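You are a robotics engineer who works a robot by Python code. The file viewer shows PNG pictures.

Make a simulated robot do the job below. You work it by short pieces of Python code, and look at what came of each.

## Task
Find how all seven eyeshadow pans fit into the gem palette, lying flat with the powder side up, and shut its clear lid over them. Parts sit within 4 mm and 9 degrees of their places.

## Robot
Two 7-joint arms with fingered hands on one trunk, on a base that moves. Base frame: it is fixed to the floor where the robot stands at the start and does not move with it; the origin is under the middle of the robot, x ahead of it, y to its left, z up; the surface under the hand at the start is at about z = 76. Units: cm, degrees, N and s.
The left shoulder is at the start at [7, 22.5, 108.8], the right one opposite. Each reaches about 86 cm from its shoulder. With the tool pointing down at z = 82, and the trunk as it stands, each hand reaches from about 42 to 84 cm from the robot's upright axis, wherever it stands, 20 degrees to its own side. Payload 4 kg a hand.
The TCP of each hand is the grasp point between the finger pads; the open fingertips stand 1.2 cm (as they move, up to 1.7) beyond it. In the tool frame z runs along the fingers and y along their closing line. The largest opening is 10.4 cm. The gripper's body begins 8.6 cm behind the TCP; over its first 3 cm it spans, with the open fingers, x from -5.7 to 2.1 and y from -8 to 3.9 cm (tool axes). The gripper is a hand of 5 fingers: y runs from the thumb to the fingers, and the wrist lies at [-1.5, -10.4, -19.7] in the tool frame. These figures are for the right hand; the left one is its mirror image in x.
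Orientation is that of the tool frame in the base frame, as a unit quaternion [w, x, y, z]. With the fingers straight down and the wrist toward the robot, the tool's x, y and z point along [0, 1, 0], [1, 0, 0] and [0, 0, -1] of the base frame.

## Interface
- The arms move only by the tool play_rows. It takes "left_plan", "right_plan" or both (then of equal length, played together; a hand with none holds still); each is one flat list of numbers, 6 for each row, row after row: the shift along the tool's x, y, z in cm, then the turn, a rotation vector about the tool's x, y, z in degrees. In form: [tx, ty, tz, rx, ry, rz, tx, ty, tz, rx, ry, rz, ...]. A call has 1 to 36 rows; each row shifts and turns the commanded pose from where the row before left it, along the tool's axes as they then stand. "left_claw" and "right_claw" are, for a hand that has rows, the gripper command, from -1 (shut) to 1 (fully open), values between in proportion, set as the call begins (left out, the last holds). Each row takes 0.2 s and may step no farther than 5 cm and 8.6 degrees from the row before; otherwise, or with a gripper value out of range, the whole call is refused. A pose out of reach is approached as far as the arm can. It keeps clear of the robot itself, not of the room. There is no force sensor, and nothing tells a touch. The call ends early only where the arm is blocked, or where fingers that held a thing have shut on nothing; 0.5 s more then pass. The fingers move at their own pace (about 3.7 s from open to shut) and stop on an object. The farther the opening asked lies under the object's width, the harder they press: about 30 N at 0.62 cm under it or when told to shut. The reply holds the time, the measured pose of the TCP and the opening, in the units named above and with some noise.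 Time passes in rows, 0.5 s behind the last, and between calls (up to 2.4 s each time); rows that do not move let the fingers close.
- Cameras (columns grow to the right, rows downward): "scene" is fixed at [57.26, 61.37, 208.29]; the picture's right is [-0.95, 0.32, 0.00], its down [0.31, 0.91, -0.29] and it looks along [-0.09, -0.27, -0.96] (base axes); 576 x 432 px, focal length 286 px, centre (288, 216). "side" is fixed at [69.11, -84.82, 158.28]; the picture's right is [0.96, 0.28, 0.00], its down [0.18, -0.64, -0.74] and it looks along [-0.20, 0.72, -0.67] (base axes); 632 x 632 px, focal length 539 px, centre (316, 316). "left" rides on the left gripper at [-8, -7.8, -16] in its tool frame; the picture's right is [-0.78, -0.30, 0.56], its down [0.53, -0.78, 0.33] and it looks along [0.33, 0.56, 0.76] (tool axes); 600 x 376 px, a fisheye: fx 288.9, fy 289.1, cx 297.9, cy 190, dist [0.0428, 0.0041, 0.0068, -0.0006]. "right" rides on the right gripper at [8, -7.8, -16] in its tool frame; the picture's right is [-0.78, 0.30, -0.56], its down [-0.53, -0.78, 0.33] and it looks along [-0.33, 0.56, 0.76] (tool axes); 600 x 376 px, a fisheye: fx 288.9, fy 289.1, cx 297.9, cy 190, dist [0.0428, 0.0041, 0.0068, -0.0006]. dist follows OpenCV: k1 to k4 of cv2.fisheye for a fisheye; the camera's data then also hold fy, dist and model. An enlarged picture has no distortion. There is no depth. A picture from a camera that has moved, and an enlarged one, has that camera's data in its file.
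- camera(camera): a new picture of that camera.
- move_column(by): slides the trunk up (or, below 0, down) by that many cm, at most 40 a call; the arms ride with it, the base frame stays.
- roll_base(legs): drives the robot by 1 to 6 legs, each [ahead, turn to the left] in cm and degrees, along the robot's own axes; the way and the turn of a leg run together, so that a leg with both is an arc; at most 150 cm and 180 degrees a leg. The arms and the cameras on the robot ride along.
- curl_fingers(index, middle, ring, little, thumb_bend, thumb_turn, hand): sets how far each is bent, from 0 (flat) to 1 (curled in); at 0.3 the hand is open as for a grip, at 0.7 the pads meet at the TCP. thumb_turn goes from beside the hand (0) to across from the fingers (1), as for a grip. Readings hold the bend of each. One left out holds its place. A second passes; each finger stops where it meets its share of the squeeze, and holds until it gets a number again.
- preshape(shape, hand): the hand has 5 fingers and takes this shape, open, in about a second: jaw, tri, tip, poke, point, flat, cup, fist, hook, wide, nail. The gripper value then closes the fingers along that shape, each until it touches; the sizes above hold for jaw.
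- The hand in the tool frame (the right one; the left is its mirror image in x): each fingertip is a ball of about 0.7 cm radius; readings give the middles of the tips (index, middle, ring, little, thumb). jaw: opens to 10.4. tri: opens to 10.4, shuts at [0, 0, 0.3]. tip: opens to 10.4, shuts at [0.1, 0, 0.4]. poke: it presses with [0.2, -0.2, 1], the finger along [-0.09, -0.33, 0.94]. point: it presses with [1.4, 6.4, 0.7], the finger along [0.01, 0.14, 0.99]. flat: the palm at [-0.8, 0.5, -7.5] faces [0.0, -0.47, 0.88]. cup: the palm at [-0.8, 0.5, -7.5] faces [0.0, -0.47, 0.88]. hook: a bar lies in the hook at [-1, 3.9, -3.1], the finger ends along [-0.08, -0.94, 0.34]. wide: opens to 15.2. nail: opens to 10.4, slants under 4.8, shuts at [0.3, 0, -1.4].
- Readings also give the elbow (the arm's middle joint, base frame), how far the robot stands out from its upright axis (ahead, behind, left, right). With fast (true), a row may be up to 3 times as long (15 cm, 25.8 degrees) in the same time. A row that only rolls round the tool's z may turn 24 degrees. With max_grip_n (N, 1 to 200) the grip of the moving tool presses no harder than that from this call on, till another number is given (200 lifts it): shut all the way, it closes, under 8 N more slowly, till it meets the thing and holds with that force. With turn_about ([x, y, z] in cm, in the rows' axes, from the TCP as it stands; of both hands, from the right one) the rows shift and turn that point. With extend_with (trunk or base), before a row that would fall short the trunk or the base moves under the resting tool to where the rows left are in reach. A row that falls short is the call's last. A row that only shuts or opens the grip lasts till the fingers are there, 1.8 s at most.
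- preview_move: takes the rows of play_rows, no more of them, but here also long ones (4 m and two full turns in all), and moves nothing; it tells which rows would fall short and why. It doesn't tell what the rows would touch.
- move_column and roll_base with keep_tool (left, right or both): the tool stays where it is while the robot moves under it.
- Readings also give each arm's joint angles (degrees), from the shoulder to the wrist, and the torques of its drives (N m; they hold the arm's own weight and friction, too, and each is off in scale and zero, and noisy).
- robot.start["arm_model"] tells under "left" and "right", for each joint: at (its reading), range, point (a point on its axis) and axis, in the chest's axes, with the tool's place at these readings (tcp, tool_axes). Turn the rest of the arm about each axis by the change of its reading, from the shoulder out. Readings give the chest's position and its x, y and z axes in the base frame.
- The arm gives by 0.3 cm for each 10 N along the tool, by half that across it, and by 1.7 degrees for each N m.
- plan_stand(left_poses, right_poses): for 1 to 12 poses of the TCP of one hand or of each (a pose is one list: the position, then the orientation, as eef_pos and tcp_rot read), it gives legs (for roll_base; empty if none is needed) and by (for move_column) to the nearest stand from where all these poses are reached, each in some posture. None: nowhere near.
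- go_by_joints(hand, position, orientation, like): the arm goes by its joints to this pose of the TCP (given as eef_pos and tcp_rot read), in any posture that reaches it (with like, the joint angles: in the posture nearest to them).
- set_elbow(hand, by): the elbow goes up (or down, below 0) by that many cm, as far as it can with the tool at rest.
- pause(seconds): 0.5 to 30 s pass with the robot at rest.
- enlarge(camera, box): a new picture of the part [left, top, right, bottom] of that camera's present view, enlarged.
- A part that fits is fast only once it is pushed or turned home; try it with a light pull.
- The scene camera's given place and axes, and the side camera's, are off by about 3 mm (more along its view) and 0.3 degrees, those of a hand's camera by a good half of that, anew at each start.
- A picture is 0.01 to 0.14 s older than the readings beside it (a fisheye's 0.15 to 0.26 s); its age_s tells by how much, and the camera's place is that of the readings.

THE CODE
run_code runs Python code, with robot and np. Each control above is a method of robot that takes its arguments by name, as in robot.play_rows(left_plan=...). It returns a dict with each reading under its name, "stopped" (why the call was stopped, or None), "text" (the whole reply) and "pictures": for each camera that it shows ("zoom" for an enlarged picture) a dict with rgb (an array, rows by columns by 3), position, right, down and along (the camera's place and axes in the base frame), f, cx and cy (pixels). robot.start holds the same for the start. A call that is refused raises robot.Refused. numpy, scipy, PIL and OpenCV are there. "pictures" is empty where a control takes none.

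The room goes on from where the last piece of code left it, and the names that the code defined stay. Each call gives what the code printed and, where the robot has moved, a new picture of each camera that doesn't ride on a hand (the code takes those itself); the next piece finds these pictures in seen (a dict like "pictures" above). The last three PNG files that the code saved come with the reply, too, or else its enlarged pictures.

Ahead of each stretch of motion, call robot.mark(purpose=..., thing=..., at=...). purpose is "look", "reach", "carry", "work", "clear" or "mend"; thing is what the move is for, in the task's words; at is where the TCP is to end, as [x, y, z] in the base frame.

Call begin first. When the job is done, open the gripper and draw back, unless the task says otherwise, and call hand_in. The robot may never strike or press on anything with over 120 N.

Request:
begin()

```text
The code runs in /workdir/runs/start0.
time: 0.0
left_eef_pos: [36.58, 46.64, 107.75]
left_tcp_rot: [0.0, 0.707, 0.707, 0.0]
left_grip_width: 10.37
left_shape: jaw
left_bend: [0.3, 0.3, 0.3, 0.3, 0.3, 0.97]
left_fingertips: [[-0.63, 5.8, 0.31], [1.09, 5.92, 0.38], [2.79, 6.02, 0.03], [4.28, 5.74, -1.95], [0.02, -5.91, 0.11]]
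left_joint angles: [5.7, 76.0, 47.1, 116.7, 85.7, -108.6, 17.0]
left_joint torques: [5.47, 14.67, 4.13, 0.5, -0.09, 0.76, -0.05]
left_elbow: [9.12, 54.87, 102.7]
right_eef_pos: [61.1, 1.6, 103.56]
right_tcp_rot: [0.0, 0.707, 0.707, 0.0]
right_grip_width: 10.39
right_shape: jaw
right_bend: [0.3, 0.3, 0.3, 0.3, 0.3, 0.97]
right_fingertips: [[0.65, 5.83, 0.3], [-1.15, 5.92, 0.44], [-2.76, 5.93, 0.03], [-4.32, 5.61, -1.9], [-0.02, -5.86, 0.21]]
right_joint angles: [87.4, 7.2, -59.5, 81.2, 46.3, -102.8, 57.9]
right_joint torques: [18.75, 1.24, 6.14, 1.84, -0.66, 0.52, 0.01]
right_elbow: [40.06, -24.76, 108.36]
trunk travel left (down, up): [-58.3, 35.7]
robot x, y, heading: [0.14, 0.08, -0.2]
stands out: [68.6, 27.0, 61.5, 32.4]
chest position: [0.03, -0.03, 108.84]
chest axes: [[1.0, 0.0, -0.0002], [0.0, 1.0, -0.0002], [0.0002, 0.0002, 1.0]]
at 0 s; pictures: scene, side
```

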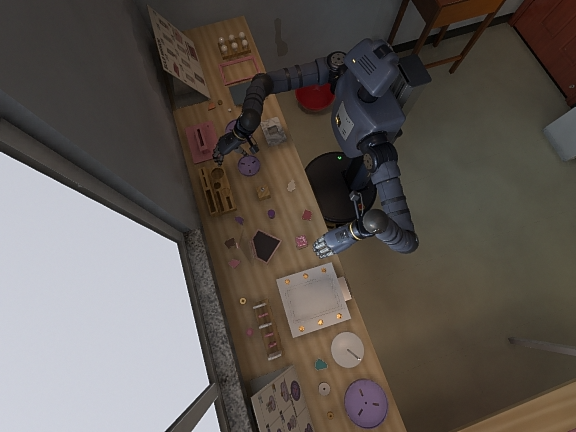

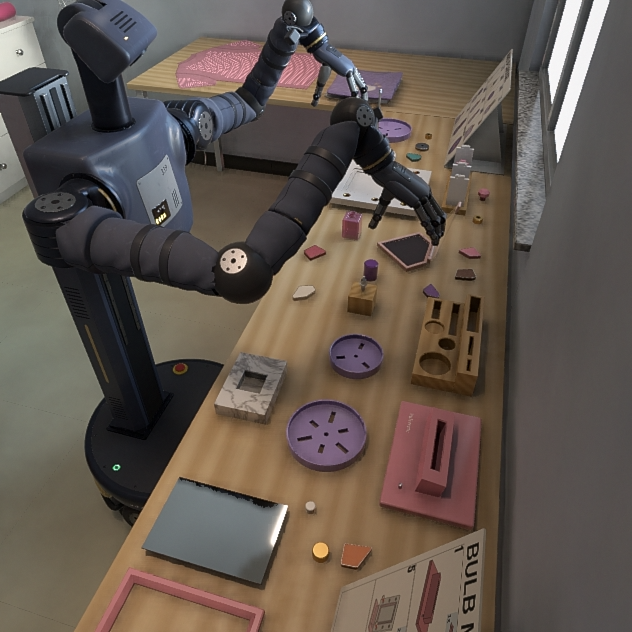

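```python
from PIL import Image
import cv2, json
print(robot.start.keys())
print(robot.start['arm_model'])
def sv(p,name):
    Image.fromarray(np.asarray(p['rgb']).astype(np.uint8)).save(name)
r=robot.enlarge(camera='scene',box=[210,170,330,290]); z1=r['pictures']['zoom']; print({k:v for k,v in z1.items() if k!='rgb'}, z1['rgb'].shape)
sv(z1,'z1.png')
r=robot.enlarge(camera='side',box=[360,200,500,320]); z2=r['pictures']['zoom']; print({k:v for k,v in z2.items() if k!='rgb'}, z2['rgb'].shape)
sv(z2,'z2.png')
r=robot.camera(camera='right'); c=r['pictures']['right']; print({k:v for k,v in c.items() if k!='rgb'}, c['rgb'].shape)
sv(c,'c.png')
```

```text
dict_keys(['stopped', 'text', 'time', 'left_eef_pos', 'left_tcp_rot', 'left_grip_width', 'left_shape', 'left_bend', 'left_fingertips', 'left_joint angles', 'left_joint torques', 'left_elbow', 'right_eef_pos', 'right_tcp_rot', 'right_grip_width', 'right_shape', 'right_bend', 'right_fingertips', 'right_joint angles', 'right_joint torques', 'right_elbow', 'trunk travel left (down, up)', 'robot x, y, heading', 'stands out', 'chest position', 'chest axes', 'pictures', 'arm_model'])
{'left': {'at': [5.72, 75.98, 47.07, 116.71, 85.71, -108.63, 17.03], 'range': [[-66.0, 170.0], [-23.0, 147.0], [-147.0, 147.0], [2.0, 144.0], [-164.0, 164.0], [-115.0, 115.0], [-172.0, 172.0]], 'point': [[6.98, 15.48, 0.01], [6.98, 22.48, 0.01], [7.22, 32.08, -2.37], [8.99, 54.85, -6.39], [14.85, 53.99, 1.82], [26.05, 48.13, 18.69], [29.36, 48.13, 14.3]], 'axis': [[0.0, -1.0, -0.0002], [0.995, 0.0, 0.0998], [-0.0242, -0.9702, 0.2409], [0.7945, -0.1649, -0.5845], [-0.5312, 0.2777, -0.8004], [-0.2341, -0.9561, -0.1764], [-0.602, 0.0, 0.7985]], 'slides': [False, False, False, False, False, False, False], 'tcp': [36.5, 46.63, -1.03], 'tool_axes': [[0.0002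, 1.0, 0.0001], [1.0, -0.0002, 0.0002], [0.0002, 0.0001, -1.0]]}, 'right': {'at': [87.44, 7.24, -59.55, 81.22, 46.34, -102.84, 57.9], 'range': [[-66.0, 170.0], [-23.0, 147.0], [-147.0, 147.0], [2.0, 144.0], [-164.0, 164.0], [-115.0, 115.0], [-172.0, 172.0]], 'point': [[6.98, -15.52, 0.0], [6.98, -22.52, 0.0], [16.79, -23.77, -0.43], [39.95, -24.97, -0.45], [44.65, -17.29, 4.16], [50.57, 0.12, 14.47], [53.88, 0.12, 10.08]], 'axis': [[0.0, -1.0, -0.0002], [-0.0444, 0.0002, -0.999], [0.991, -0.126, -0.0441], [-0.0255, -0.503, 0.8639], [0.2808, 0.8258, 0.4891], [0.6764, -0.5318, 0.5096], [0.6015, -0.0004, -0.7989]], 'slides': [False, False, False, False, False, False, False], 'tcp': [61.01, 1.61, -5.26], 'tool_axes': [[0.0006, 1.0, 0.0], [1.0, -0.0006, -0.0004], [-0.0004, 0.0, -1.0]]}}
{'position': array([ 57.26,  61.37, 208.29]), 'right': array([-0.946,  0.324,  0.   ]), 'down': array([ 0.3104,  0.9061, -0.2874]), 'along': array([-0.0931, -0.2719, -0.9578]), 'f': 1028.7, 'cx': 352.8, 'cy': 165.6, 'age_s': 0.085} (432, 576, 3)
{'position': array([ 69.11, -84.82, 158.28]), 'right': array([0.9614, 0.2753, 0.    ]), 'down': array([ 0.1837, -0.6414, -0.7449]), 'along': array([-0.205 ,  0.7161, -0.6672]), 'f': 2434.7, 'cx': -198.6, 'cy': 568.8, 'age_s': 0.107} (632, 632, 3)
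{'position': array([ 53.2 ,   9.71, 119.39]), 'right': array([ 0.296 , -0.7761,  0.557 ]), 'down': array([-0.7776, -0.5344, -0.3314]), 'along': array([ 0.5548, -0.3351, -0.7616]), 'f': 288.9, 'cx': 297.9, 'cy': 190.0, 'fy': 289.1, 'dist': array([ 0.0428,  0.0041,  0.0068, -0.0006]), 'model': 'fisheye', 'age_s': 0.182} (376, 600, 3)
at 0 s; pictures: z1.png, z2.png, c.png
```

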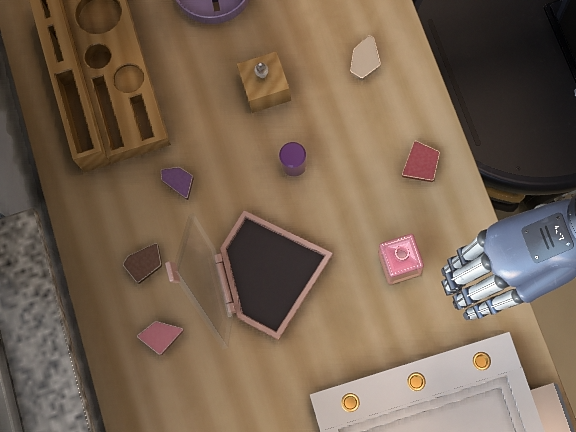

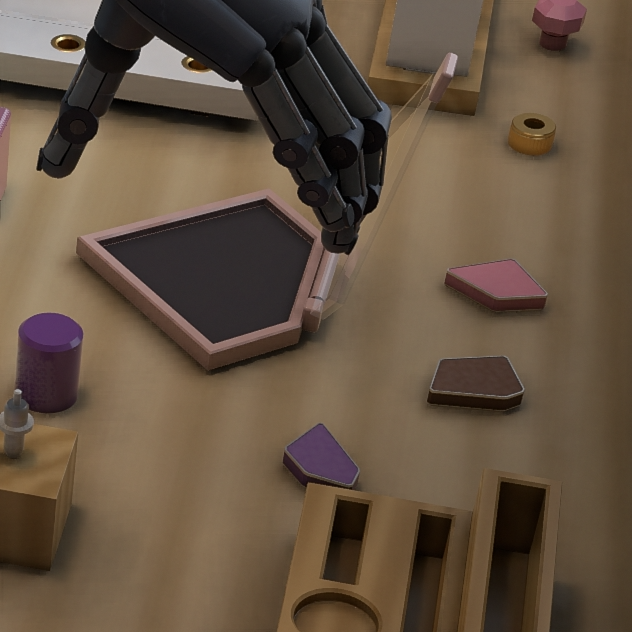

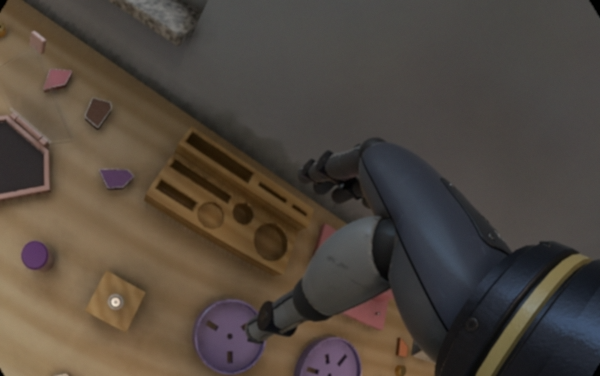

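```python
def zoom(cam,box,name=None):
    p=robot.enlarge(camera=cam,box=box)['pictures']['zoom']
    if name: sv(p,name)
    return p
a=zoom('scene',[150,10,310,130],'a.png')
b=zoom('scene',[260,320,410,432],'b.png')
c=zoom('scene',[210,250,370,370],'c.png')
```

```text
at 0 s; pictures: a.png, b.png, c.png
```

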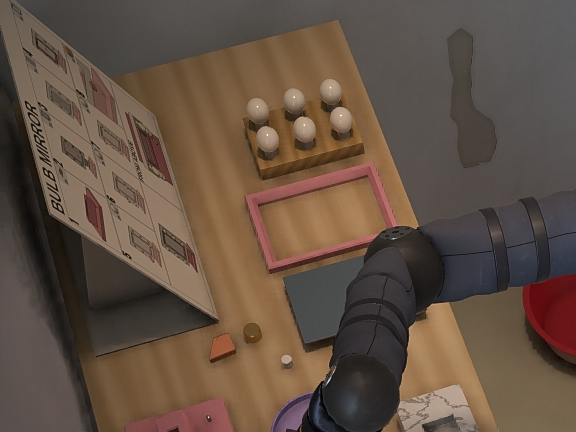

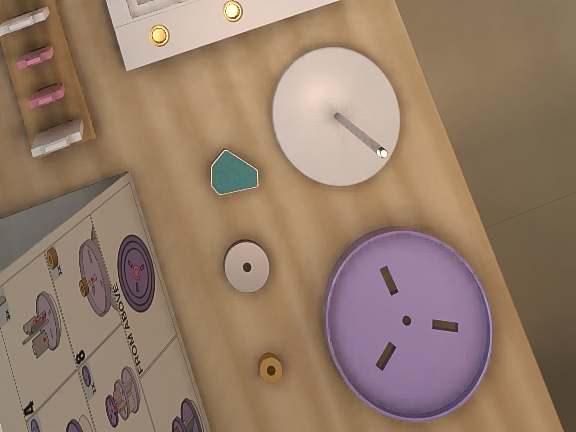

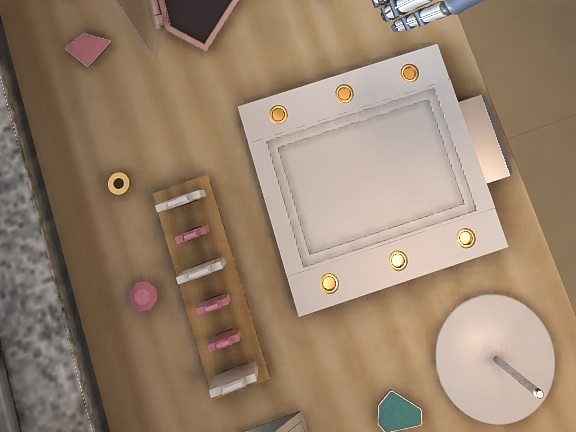

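```python
S=robot.start['pictures']
def proj(p,P):
    P=np.asarray(P,float); d=P-p['position']
    x=d@p['right']; y=d@p['down']; z=d@p['along']
    if p.get('model')=='fisheye':
        r=np.hypot(x,y); th=np.arctan2(r,z); k=p['dist']
        td=th*(1+k[0]*th**2+k[1]*th**4+k[2]*th**6+k[3]*th**8)
        s=td/np.maximum(r,1e-9)
        return np.stack([p['cx']+p['f']*x*s,p['cy']+p['fy']*y*s],-1)
    return np.stack([p['cx']+p['f']*x/z,p['cy']+p['f']*y/z],-1)
def ray(p,uv):
    uv=np.asarray(uv,float)
    a=(uv[...,0]-p['cx'])/p['f']; b=(uv[...,1]-p['cy'])/p.get('fy',p['f'])
    if p.get('model')=='fisheye':
        td=np.hypot(a,b); k=p['dist']; th=td.copy()
        for i in range(20): th=td/(1+k[0]*th**2+k[1]*th**4+k[2]*th**6+k[3]*th**8)
        s=np.tan(th)/np.maximum(td,1e-9); a=a*s;b=b*s
    return a[...,None]*p['right']+b[...,None]*p['down']+p['along']
def back(p,uv,z):
    d=ray(p,uv); t=(z-p['position'][2])/d[...,2]
    return p['position']+t[...,None]*d
loc={}
for n,uv in dict(cream=(365,57),red=(421,162),purple=(178,181),brown=(143,262),pink=(160,337),pal=(272,272),cyl=(292,158),box=(401,262),wood=(264,84)).items():
    loc[n]=back(z1,uv,76.6)
loc['orange']=back(a,(222,347),76.6); loc['teal']=back(b,(234,174),76.6)
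for n in loc: print(n,loc[n].round(1))
def zoomat(cam,P,half=None):
    p=S[cam]; u,v=proj(p,P)
    if cam=='scene': hw,hh=48,36
    else: hw,hh=52,52
    if half: hw*=half;hh*=half
    H,W=p['rgb'].shape[:2]
    u=min(max(u,hw),W-hw); v=min(max(v,hh),H-hh)
    return zoom(cam,[int(round(u-hw)),int(round(v-hh)),int(round(u-hw))+int(2*hw),int(round(v-hh))+int(2*hh)])
names=['cream','red','purple','brown','pink','orange','teal']
Z={}
for n in names:
    Z[n]={c:zoomat(c,loc[n],0.5 if c=='side' else 0.25) for c in ['scene','side']}
    print(n,Z[n]['scene']['f'],Z[n]['side']['f'])
def mosaic(ims,cols,size=None):
    ims=[np.asarray(i).astype(np.uint8) for i in ims]
    if size: ims=[cv2.resize(i,size,interpolation=cv2.INTER_CUBIC) for i in ims]
    while len(ims)%cols: ims.append(np.zeros_like(ims[0]))
    return np.vstack([np.hstack(ims[i:i+cols]) for i in range(0,len(ims),cols)])
Image.fromarray(mosaic([Z[n]['scene']['rgb'] for n in names],3)).save('a.png')
Image.fromarray(mosaic([Z[n]['side']['rgb'] for n in names],3,(500,500))).save('b.png')
```

```text
cream [37.8  9.7 76.6]
red [35.7 26.5 76.6]
purple [67.2 18.5 76.6]
brown [74.5 27.5 76.6]
pink [75.1 37.6 76.6]
pal [59.  34.2 76.6]
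cyl [51.8 20.3 76.6]
box [42.8 38.4 76.6]
wood [52.2  9.  76.6]
orange [ 63.6 -48.3  76.6]
teal [52.4 89.6 76.6]
cream 4572.0 6555.0
red 4572.0 6555.0
purple 4572.0 6555.0
brown 4572.0 6555.0
pink 4572.0 6555.0
orange 4572.0 6555.0
teal 4572.0 6555.0
at 0 s; pictures: a.png, b.png
```

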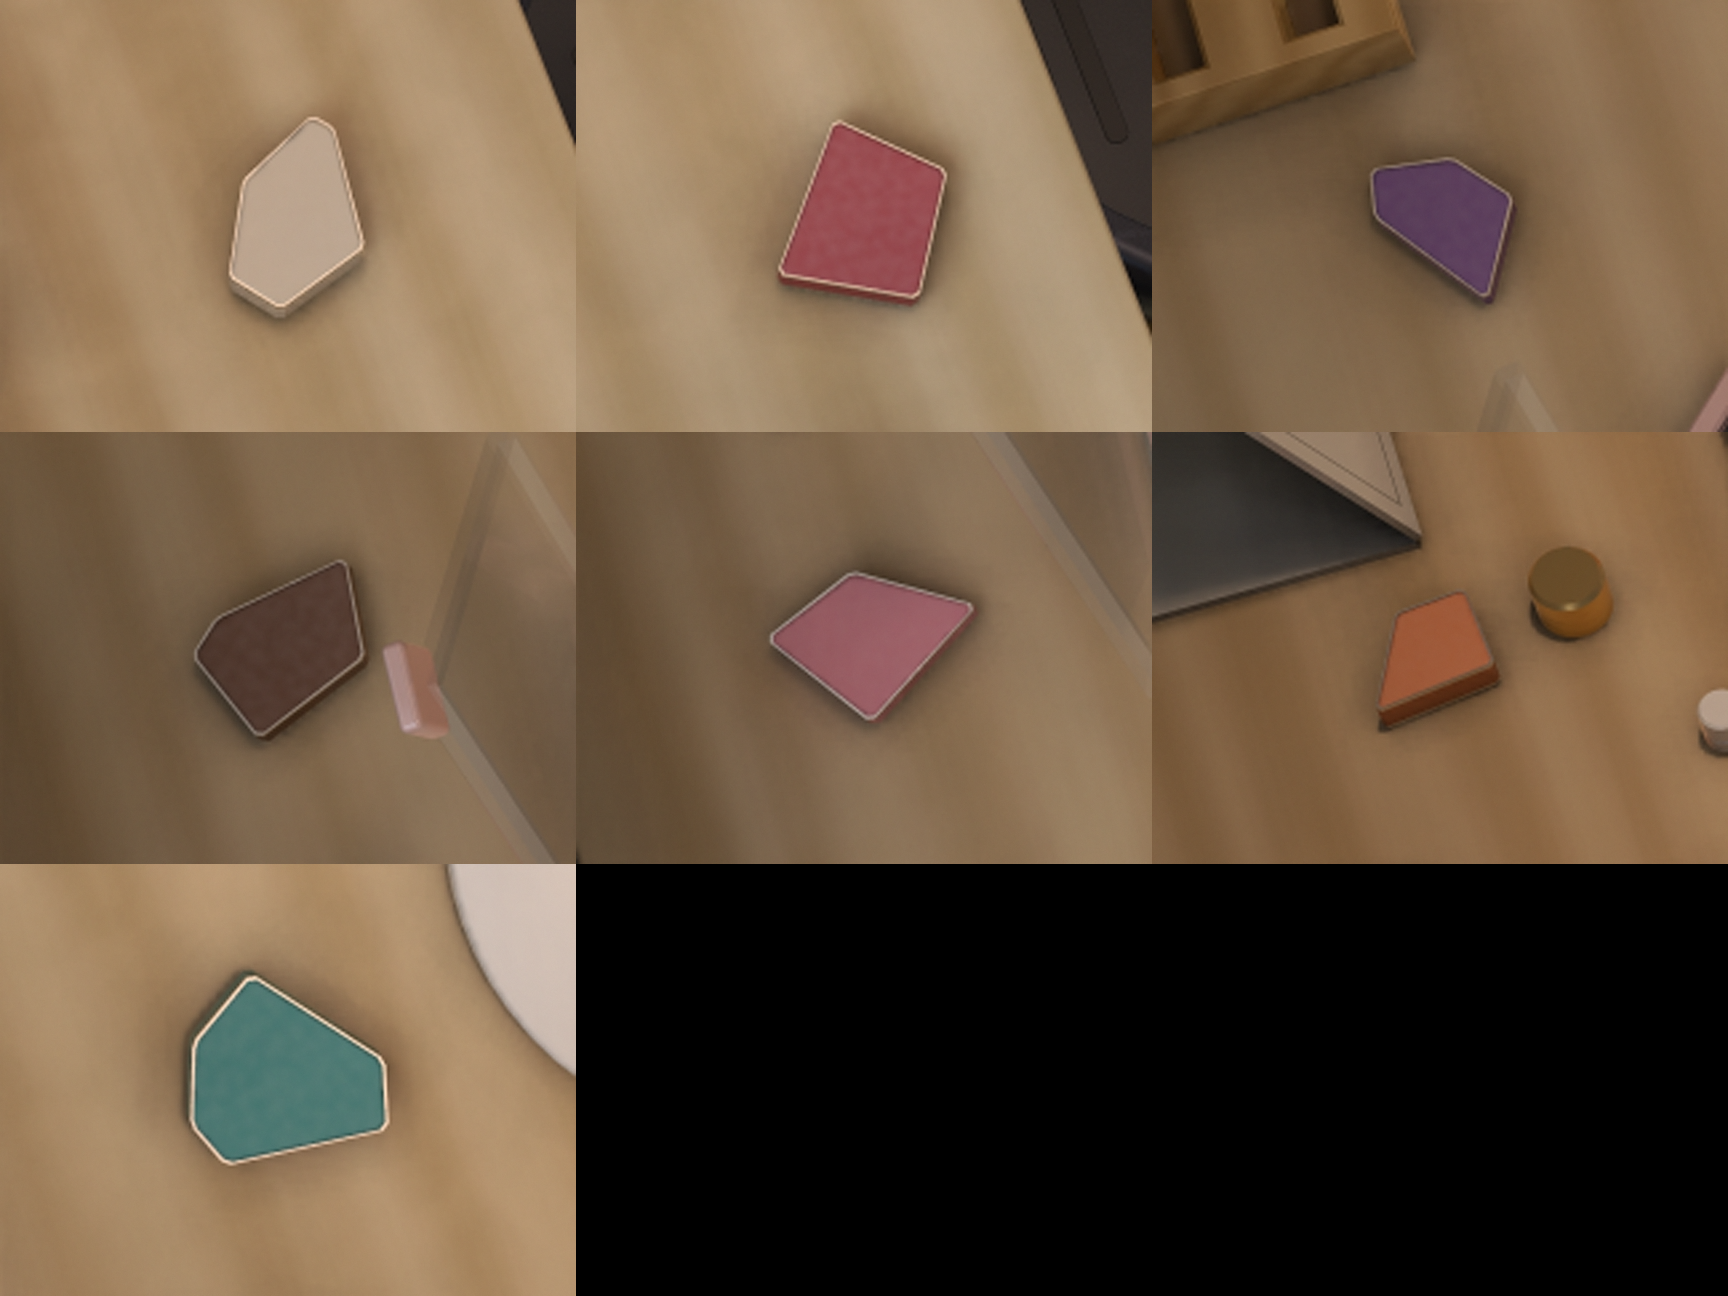

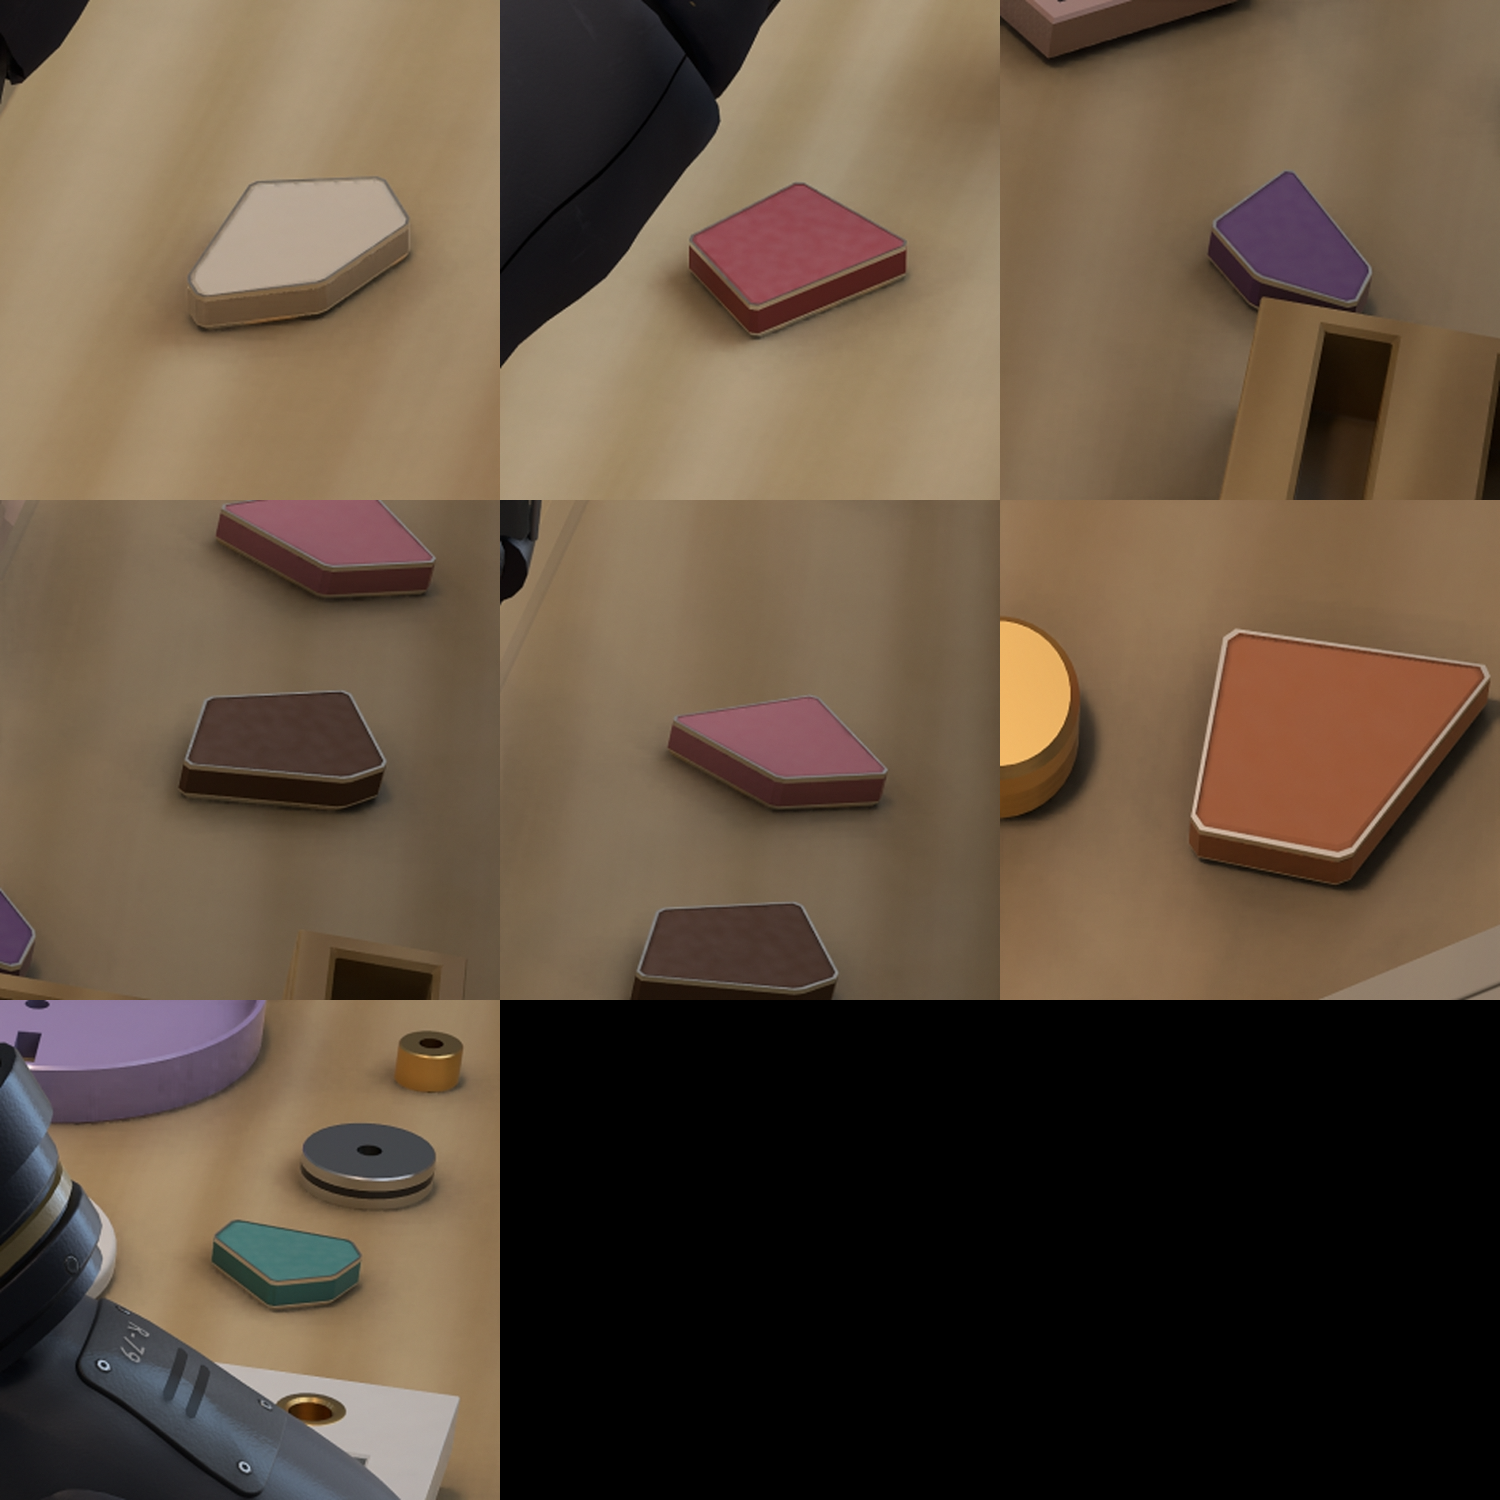

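```python
Z['pal']={'scene':zoomat('scene',loc['pal']+[3,0,0],0.65),'side':zoomat('side',loc['pal']+[2,0,3],0.85)}
Image.fromarray(cv2.resize(Z['pal']['scene']['rgb'],None,fx=2.5,fy=2.5,interpolation=cv2.INTER_CUBIC)).save('a.png')
Image.fromarray(cv2.resize(Z['pal']['side']['rgb'],None,fx=2,fy=2,interpolation=cv2.INTER_CUBIC)).save('b.png')
def rect(p,c,z,half=5,res=50):
    # top view: up = +x, left = +y
    n=int(2*half*res)
    g=(np.arange(n)-n/2)/res
    X=c[0]-g[:,None]+0*g[None,:]; Y=c[1]-g[None,:]+0*g[:,None]
    uv=proj(p,np.stack([X,Y,np.full_like(X,z)],-1)).astype(np.float32)
    return cv2.remap(np.asarray(p['rgb']).astype(np.uint8),uv[...,0],uv[...,1],cv2.INTER_CUBIC)
def r2w(uv,c,half=5,res=50):
    uv=np.asarray(uv,float); n=int(2*half*res)
    return np.stack([c[0]-(uv[...,1]-n/2)/res,c[1]-(uv[...,0]-n/2)/res],-1)
def w2r(P,c,half=5,res=50):
    P=np.asarray(P,float); n=int(2*half*res)
    return np.stack([n/2-(P[...,1]-c[1])*res,n/2-(P[...,0]-c[0])*res],-1)
ims=[]
for n in names:
    for cam in ['scene','side']: ims.append(rect(Z[n][cam],loc[n],77,4,45))
Image.fromarray(mosaic(ims,4)).save('c.png')
```

```text
at 0 s; pictures: a.png, b.png, c.png
```

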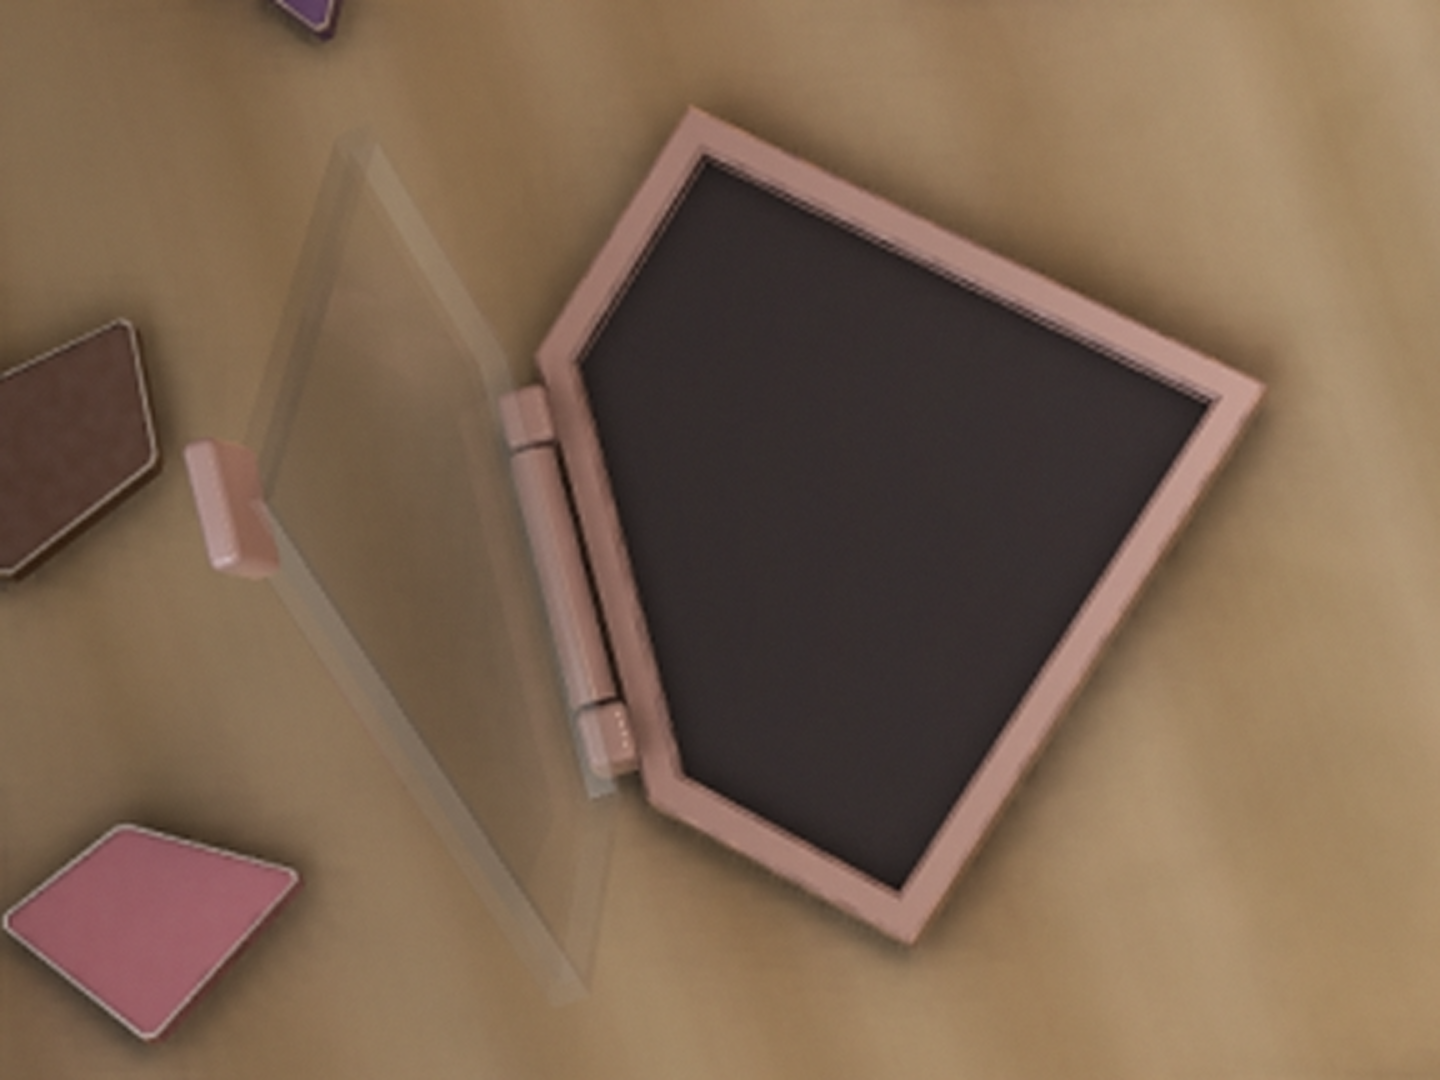

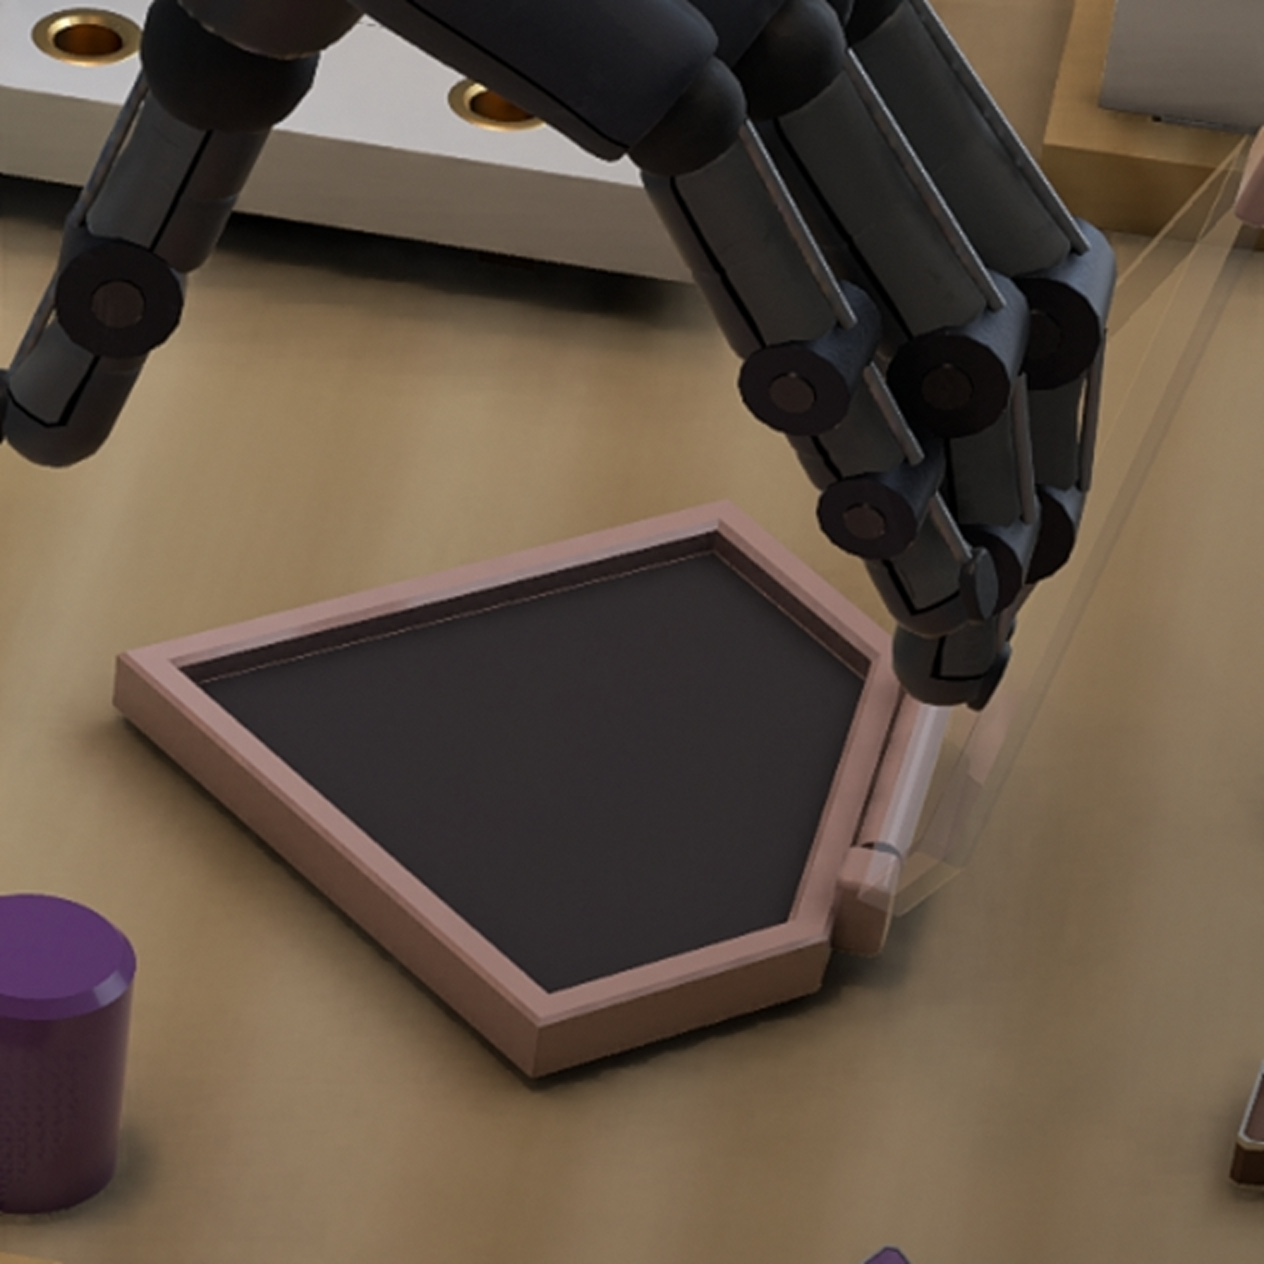

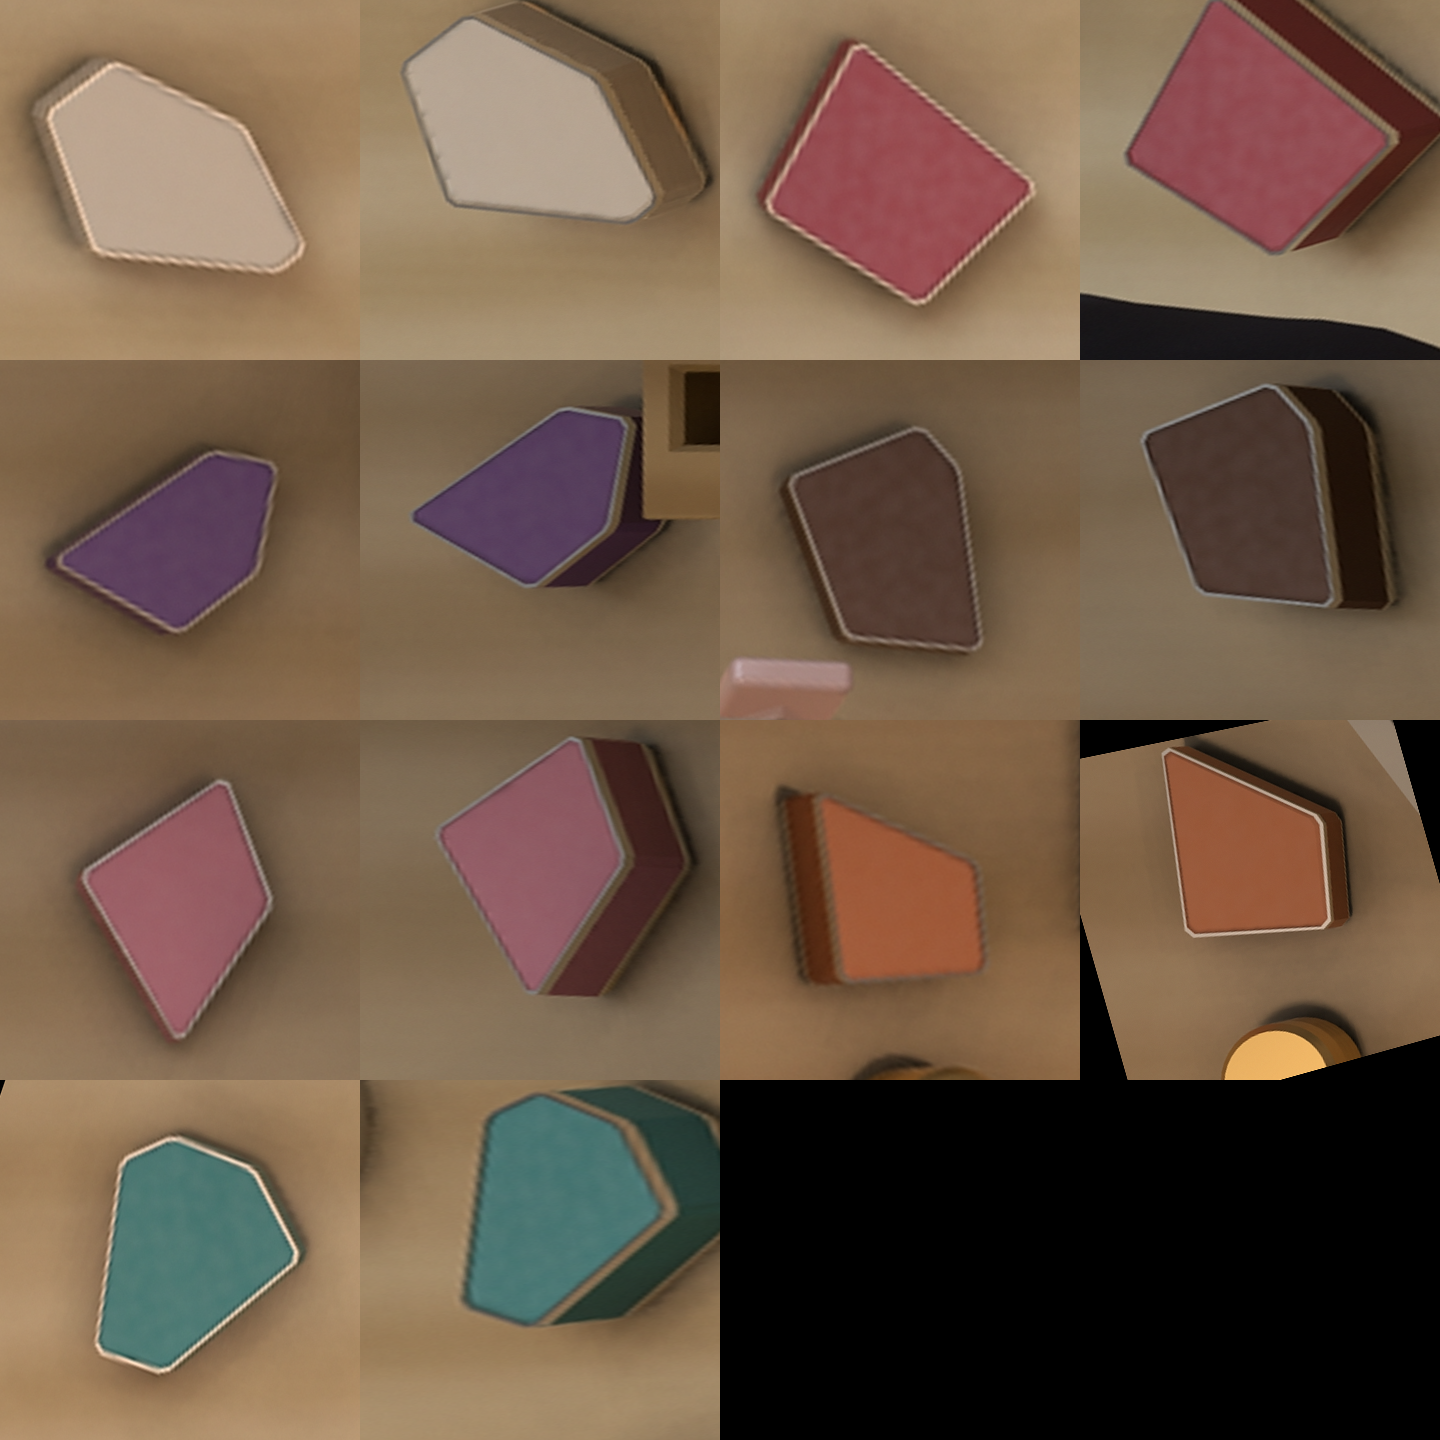

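```python
from scipy.ndimage import map_coordinates
init=dict(
cream=('scene',[(47,112),(113,62),(245,126),(305,250),(282,273),(97,252)],(0,0)),
red=('scene',[(857,42),(1037,187),(920,306),(764,208)],(720,0)),
purple=('scene',[(53,561),(210,451),(277,464),(259,569),(179,633)],(0,360)),
brown=('scene',[(789,480),(920,427),(959,468),(982,651),(845,637)],(720,360)),
pink=('scene',[(82,875),(225,778),(272,901),(178,1043)],(0,720)),
orange=('side',[(1163,746),(1321,817),(1330,925),(1188,936)],(1080,720)),
teal=('scene',[(122,1161),(174,1136),(256,1169),(299,1257),(164,1373),(97,1350)],(0,1080)))
def isect(l1,l2):
    A=np.array([l1[0],l2[0]]); return np.linalg.solve(A,[l1[1],l2[1]])
def area(P): 
    return 0.5*np.sum(P[:,0]*np.roll(P[:,1],-1)-np.roll(P[:,0],-1)*P[:,1])
def centroid(P):
    Q=np.roll(P,-1,0); c=P[:,0]*Q[:,1]-Q[:,0]*P[:,1]
    return ((P+Q)*c[:,None]).sum(0)/(3*c.sum())
def sample(p,P3):
    uv=proj(p,P3); im=np.asarray(p['rgb']).astype(float)
    return np.stack([map_coordinates(im[...,k],[uv[...,1],uv[...,0]],order=1,mode='nearest') for k in range(3)],-1)
def refine(p,P,z,mode='ridge',w=0.2):
    L=[]
    for i in range(len(P)):
        a,b=P[i],P[(i+1)%len(P)]; d=b-a; l=np.linalg.norm(d); d/=l; nn=np.array([d[1],-d[0]])
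        m=min(0.3,l*0.3)
        ts=np.linspace(m,l-m,max(5,int(l*12))); s=np.arange(-w,w+1e-6,0.01)
        pts=a+ts[:,None,None]*d+s[None,:,None]*nn
        v=sample(p,np.concatenate([pts,np.full(pts.shape[:2]+(1,),z)],-1))
        if mode=='ridge': g=v[...,1]+v[...,2]*0.5+v[...,0]*0.3
        else: g=np.gradient(v.sum(-1),axis=1)
        g=cv2.GaussianBlur(g,(0,0),sigmaX=2,sigmaY=1)
        o=s[g.argmax(1)]
        if l>1:
            ok=np.ones(len(o),bool)
            for it in range(3):
                c=np.polyfit(ts[ok],o[ok],1); r=o-np.polyval(c,ts); ok=np.abs(r)<max(0.02,2*np.median(np.abs(r)))
        else: c=[0,np.median(o)]
        a2=a+nn*np.polyval(c,0); b2=b+nn*np.polyval(c,l); d=(b2-a2)/np.linalg.norm(b2-a2); nn=np.array([d[1],-d[0]])
        L.append((nn,nn@a2))
    return np.array([isect(L[i-1],L[i]) for i in range(len(P))])
def offset(P,o):
    L=[]
    for i in range(len(P)):
        d=P[(i+1)%len(P)]-P[i]; d=d/np.linalg.norm(d); nn=np.array([d[1],-d[0]]); L.append((nn,nn@P[i]+o))
    return np.array([isect(L[i-1],L[i]) for i in range(len(P))])
def desc(P):
    E=np.roll(P,-1,0)-P; l=np.linalg.norm(E,axis=1); an=np.degrees(np.arctan2(E[:,1],E[:,0]))
    ia=180-((an-np.roll(an,1))%360)
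    return 'len',l.round(2),'ang',ia.round(1),'area',round(area(P),2)
poly={}; ims=[]
for n in names:
    cam,pts,o=init[n]
    P=r2w(np.array(pts)-o,loc[n],4,45)
    if area(P)<0: P=P[::-1]
    P=refine(Z[n][cam],P,77,w=0.15); P=refine(Z[n][cam],P,77,w=0.1)
    poly[n]=P; print(n,*desc(P),centroid(P).round(2))
    im=rect(Z[n][cam],loc[n],77,4,45); cv2.polylines(im,[(w2r(P,loc[n],4,45)*16).astype(np.int32)],True,(0,255,0),1,cv2.LINE_AA,4); ims.append(im)
Image.fromarray(mosaic(ims,4)).save('a.png')
ims=[rect(Z['pal'][c],loc['pal'],77.3,9,40) for c in ['scene','side']]
Image.fromarray(mosaic(ims,2)).save('b.png')
print(sum(area(poly[n]) for n in names))
```

```text
cream len [4.12 0.75 3.   3.18 1.87 3.25] ang [115.  129.3 107.6 144.  115.6 108.5] area 16.62 [37.86  9.97]
red len [4.08 3.72 5.17 4.25] ang [ 93.1 102.8  84.   80.1] area 18.23 [35.64 26.58]
purple len [2.2  2.47 1.5  4.28 3.22] ang [112.3 138.9  88.9 135.4  64.5] area 11.08 [67.14 18.41]
brown len [3.05 4.08 1.26 3.19 3.75] ang [116.   76.9 145.9 109.9  91.4] area 14.79 [74.46 27.66]
pink len [3.72 2.99 3.87 4.31] ang [ 64.2 125.6  76.4  93.8] area 12.82 [75.04 37.5 ]
orange len [3.18 2.45 3.88 4.27] ang [ 94.1  88.8 119.   58.1] area 10.94 [ 64.57 -47.94]
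teal len [1.62 3.94 2.23 1.93 1.24 4.26] ang [100.2 121.6 102.8 139.2 133.9 122.4] area 15.36 [52.62 89.49]
99.83730570206605
at 0 s; pictures: a.png, b.png
```

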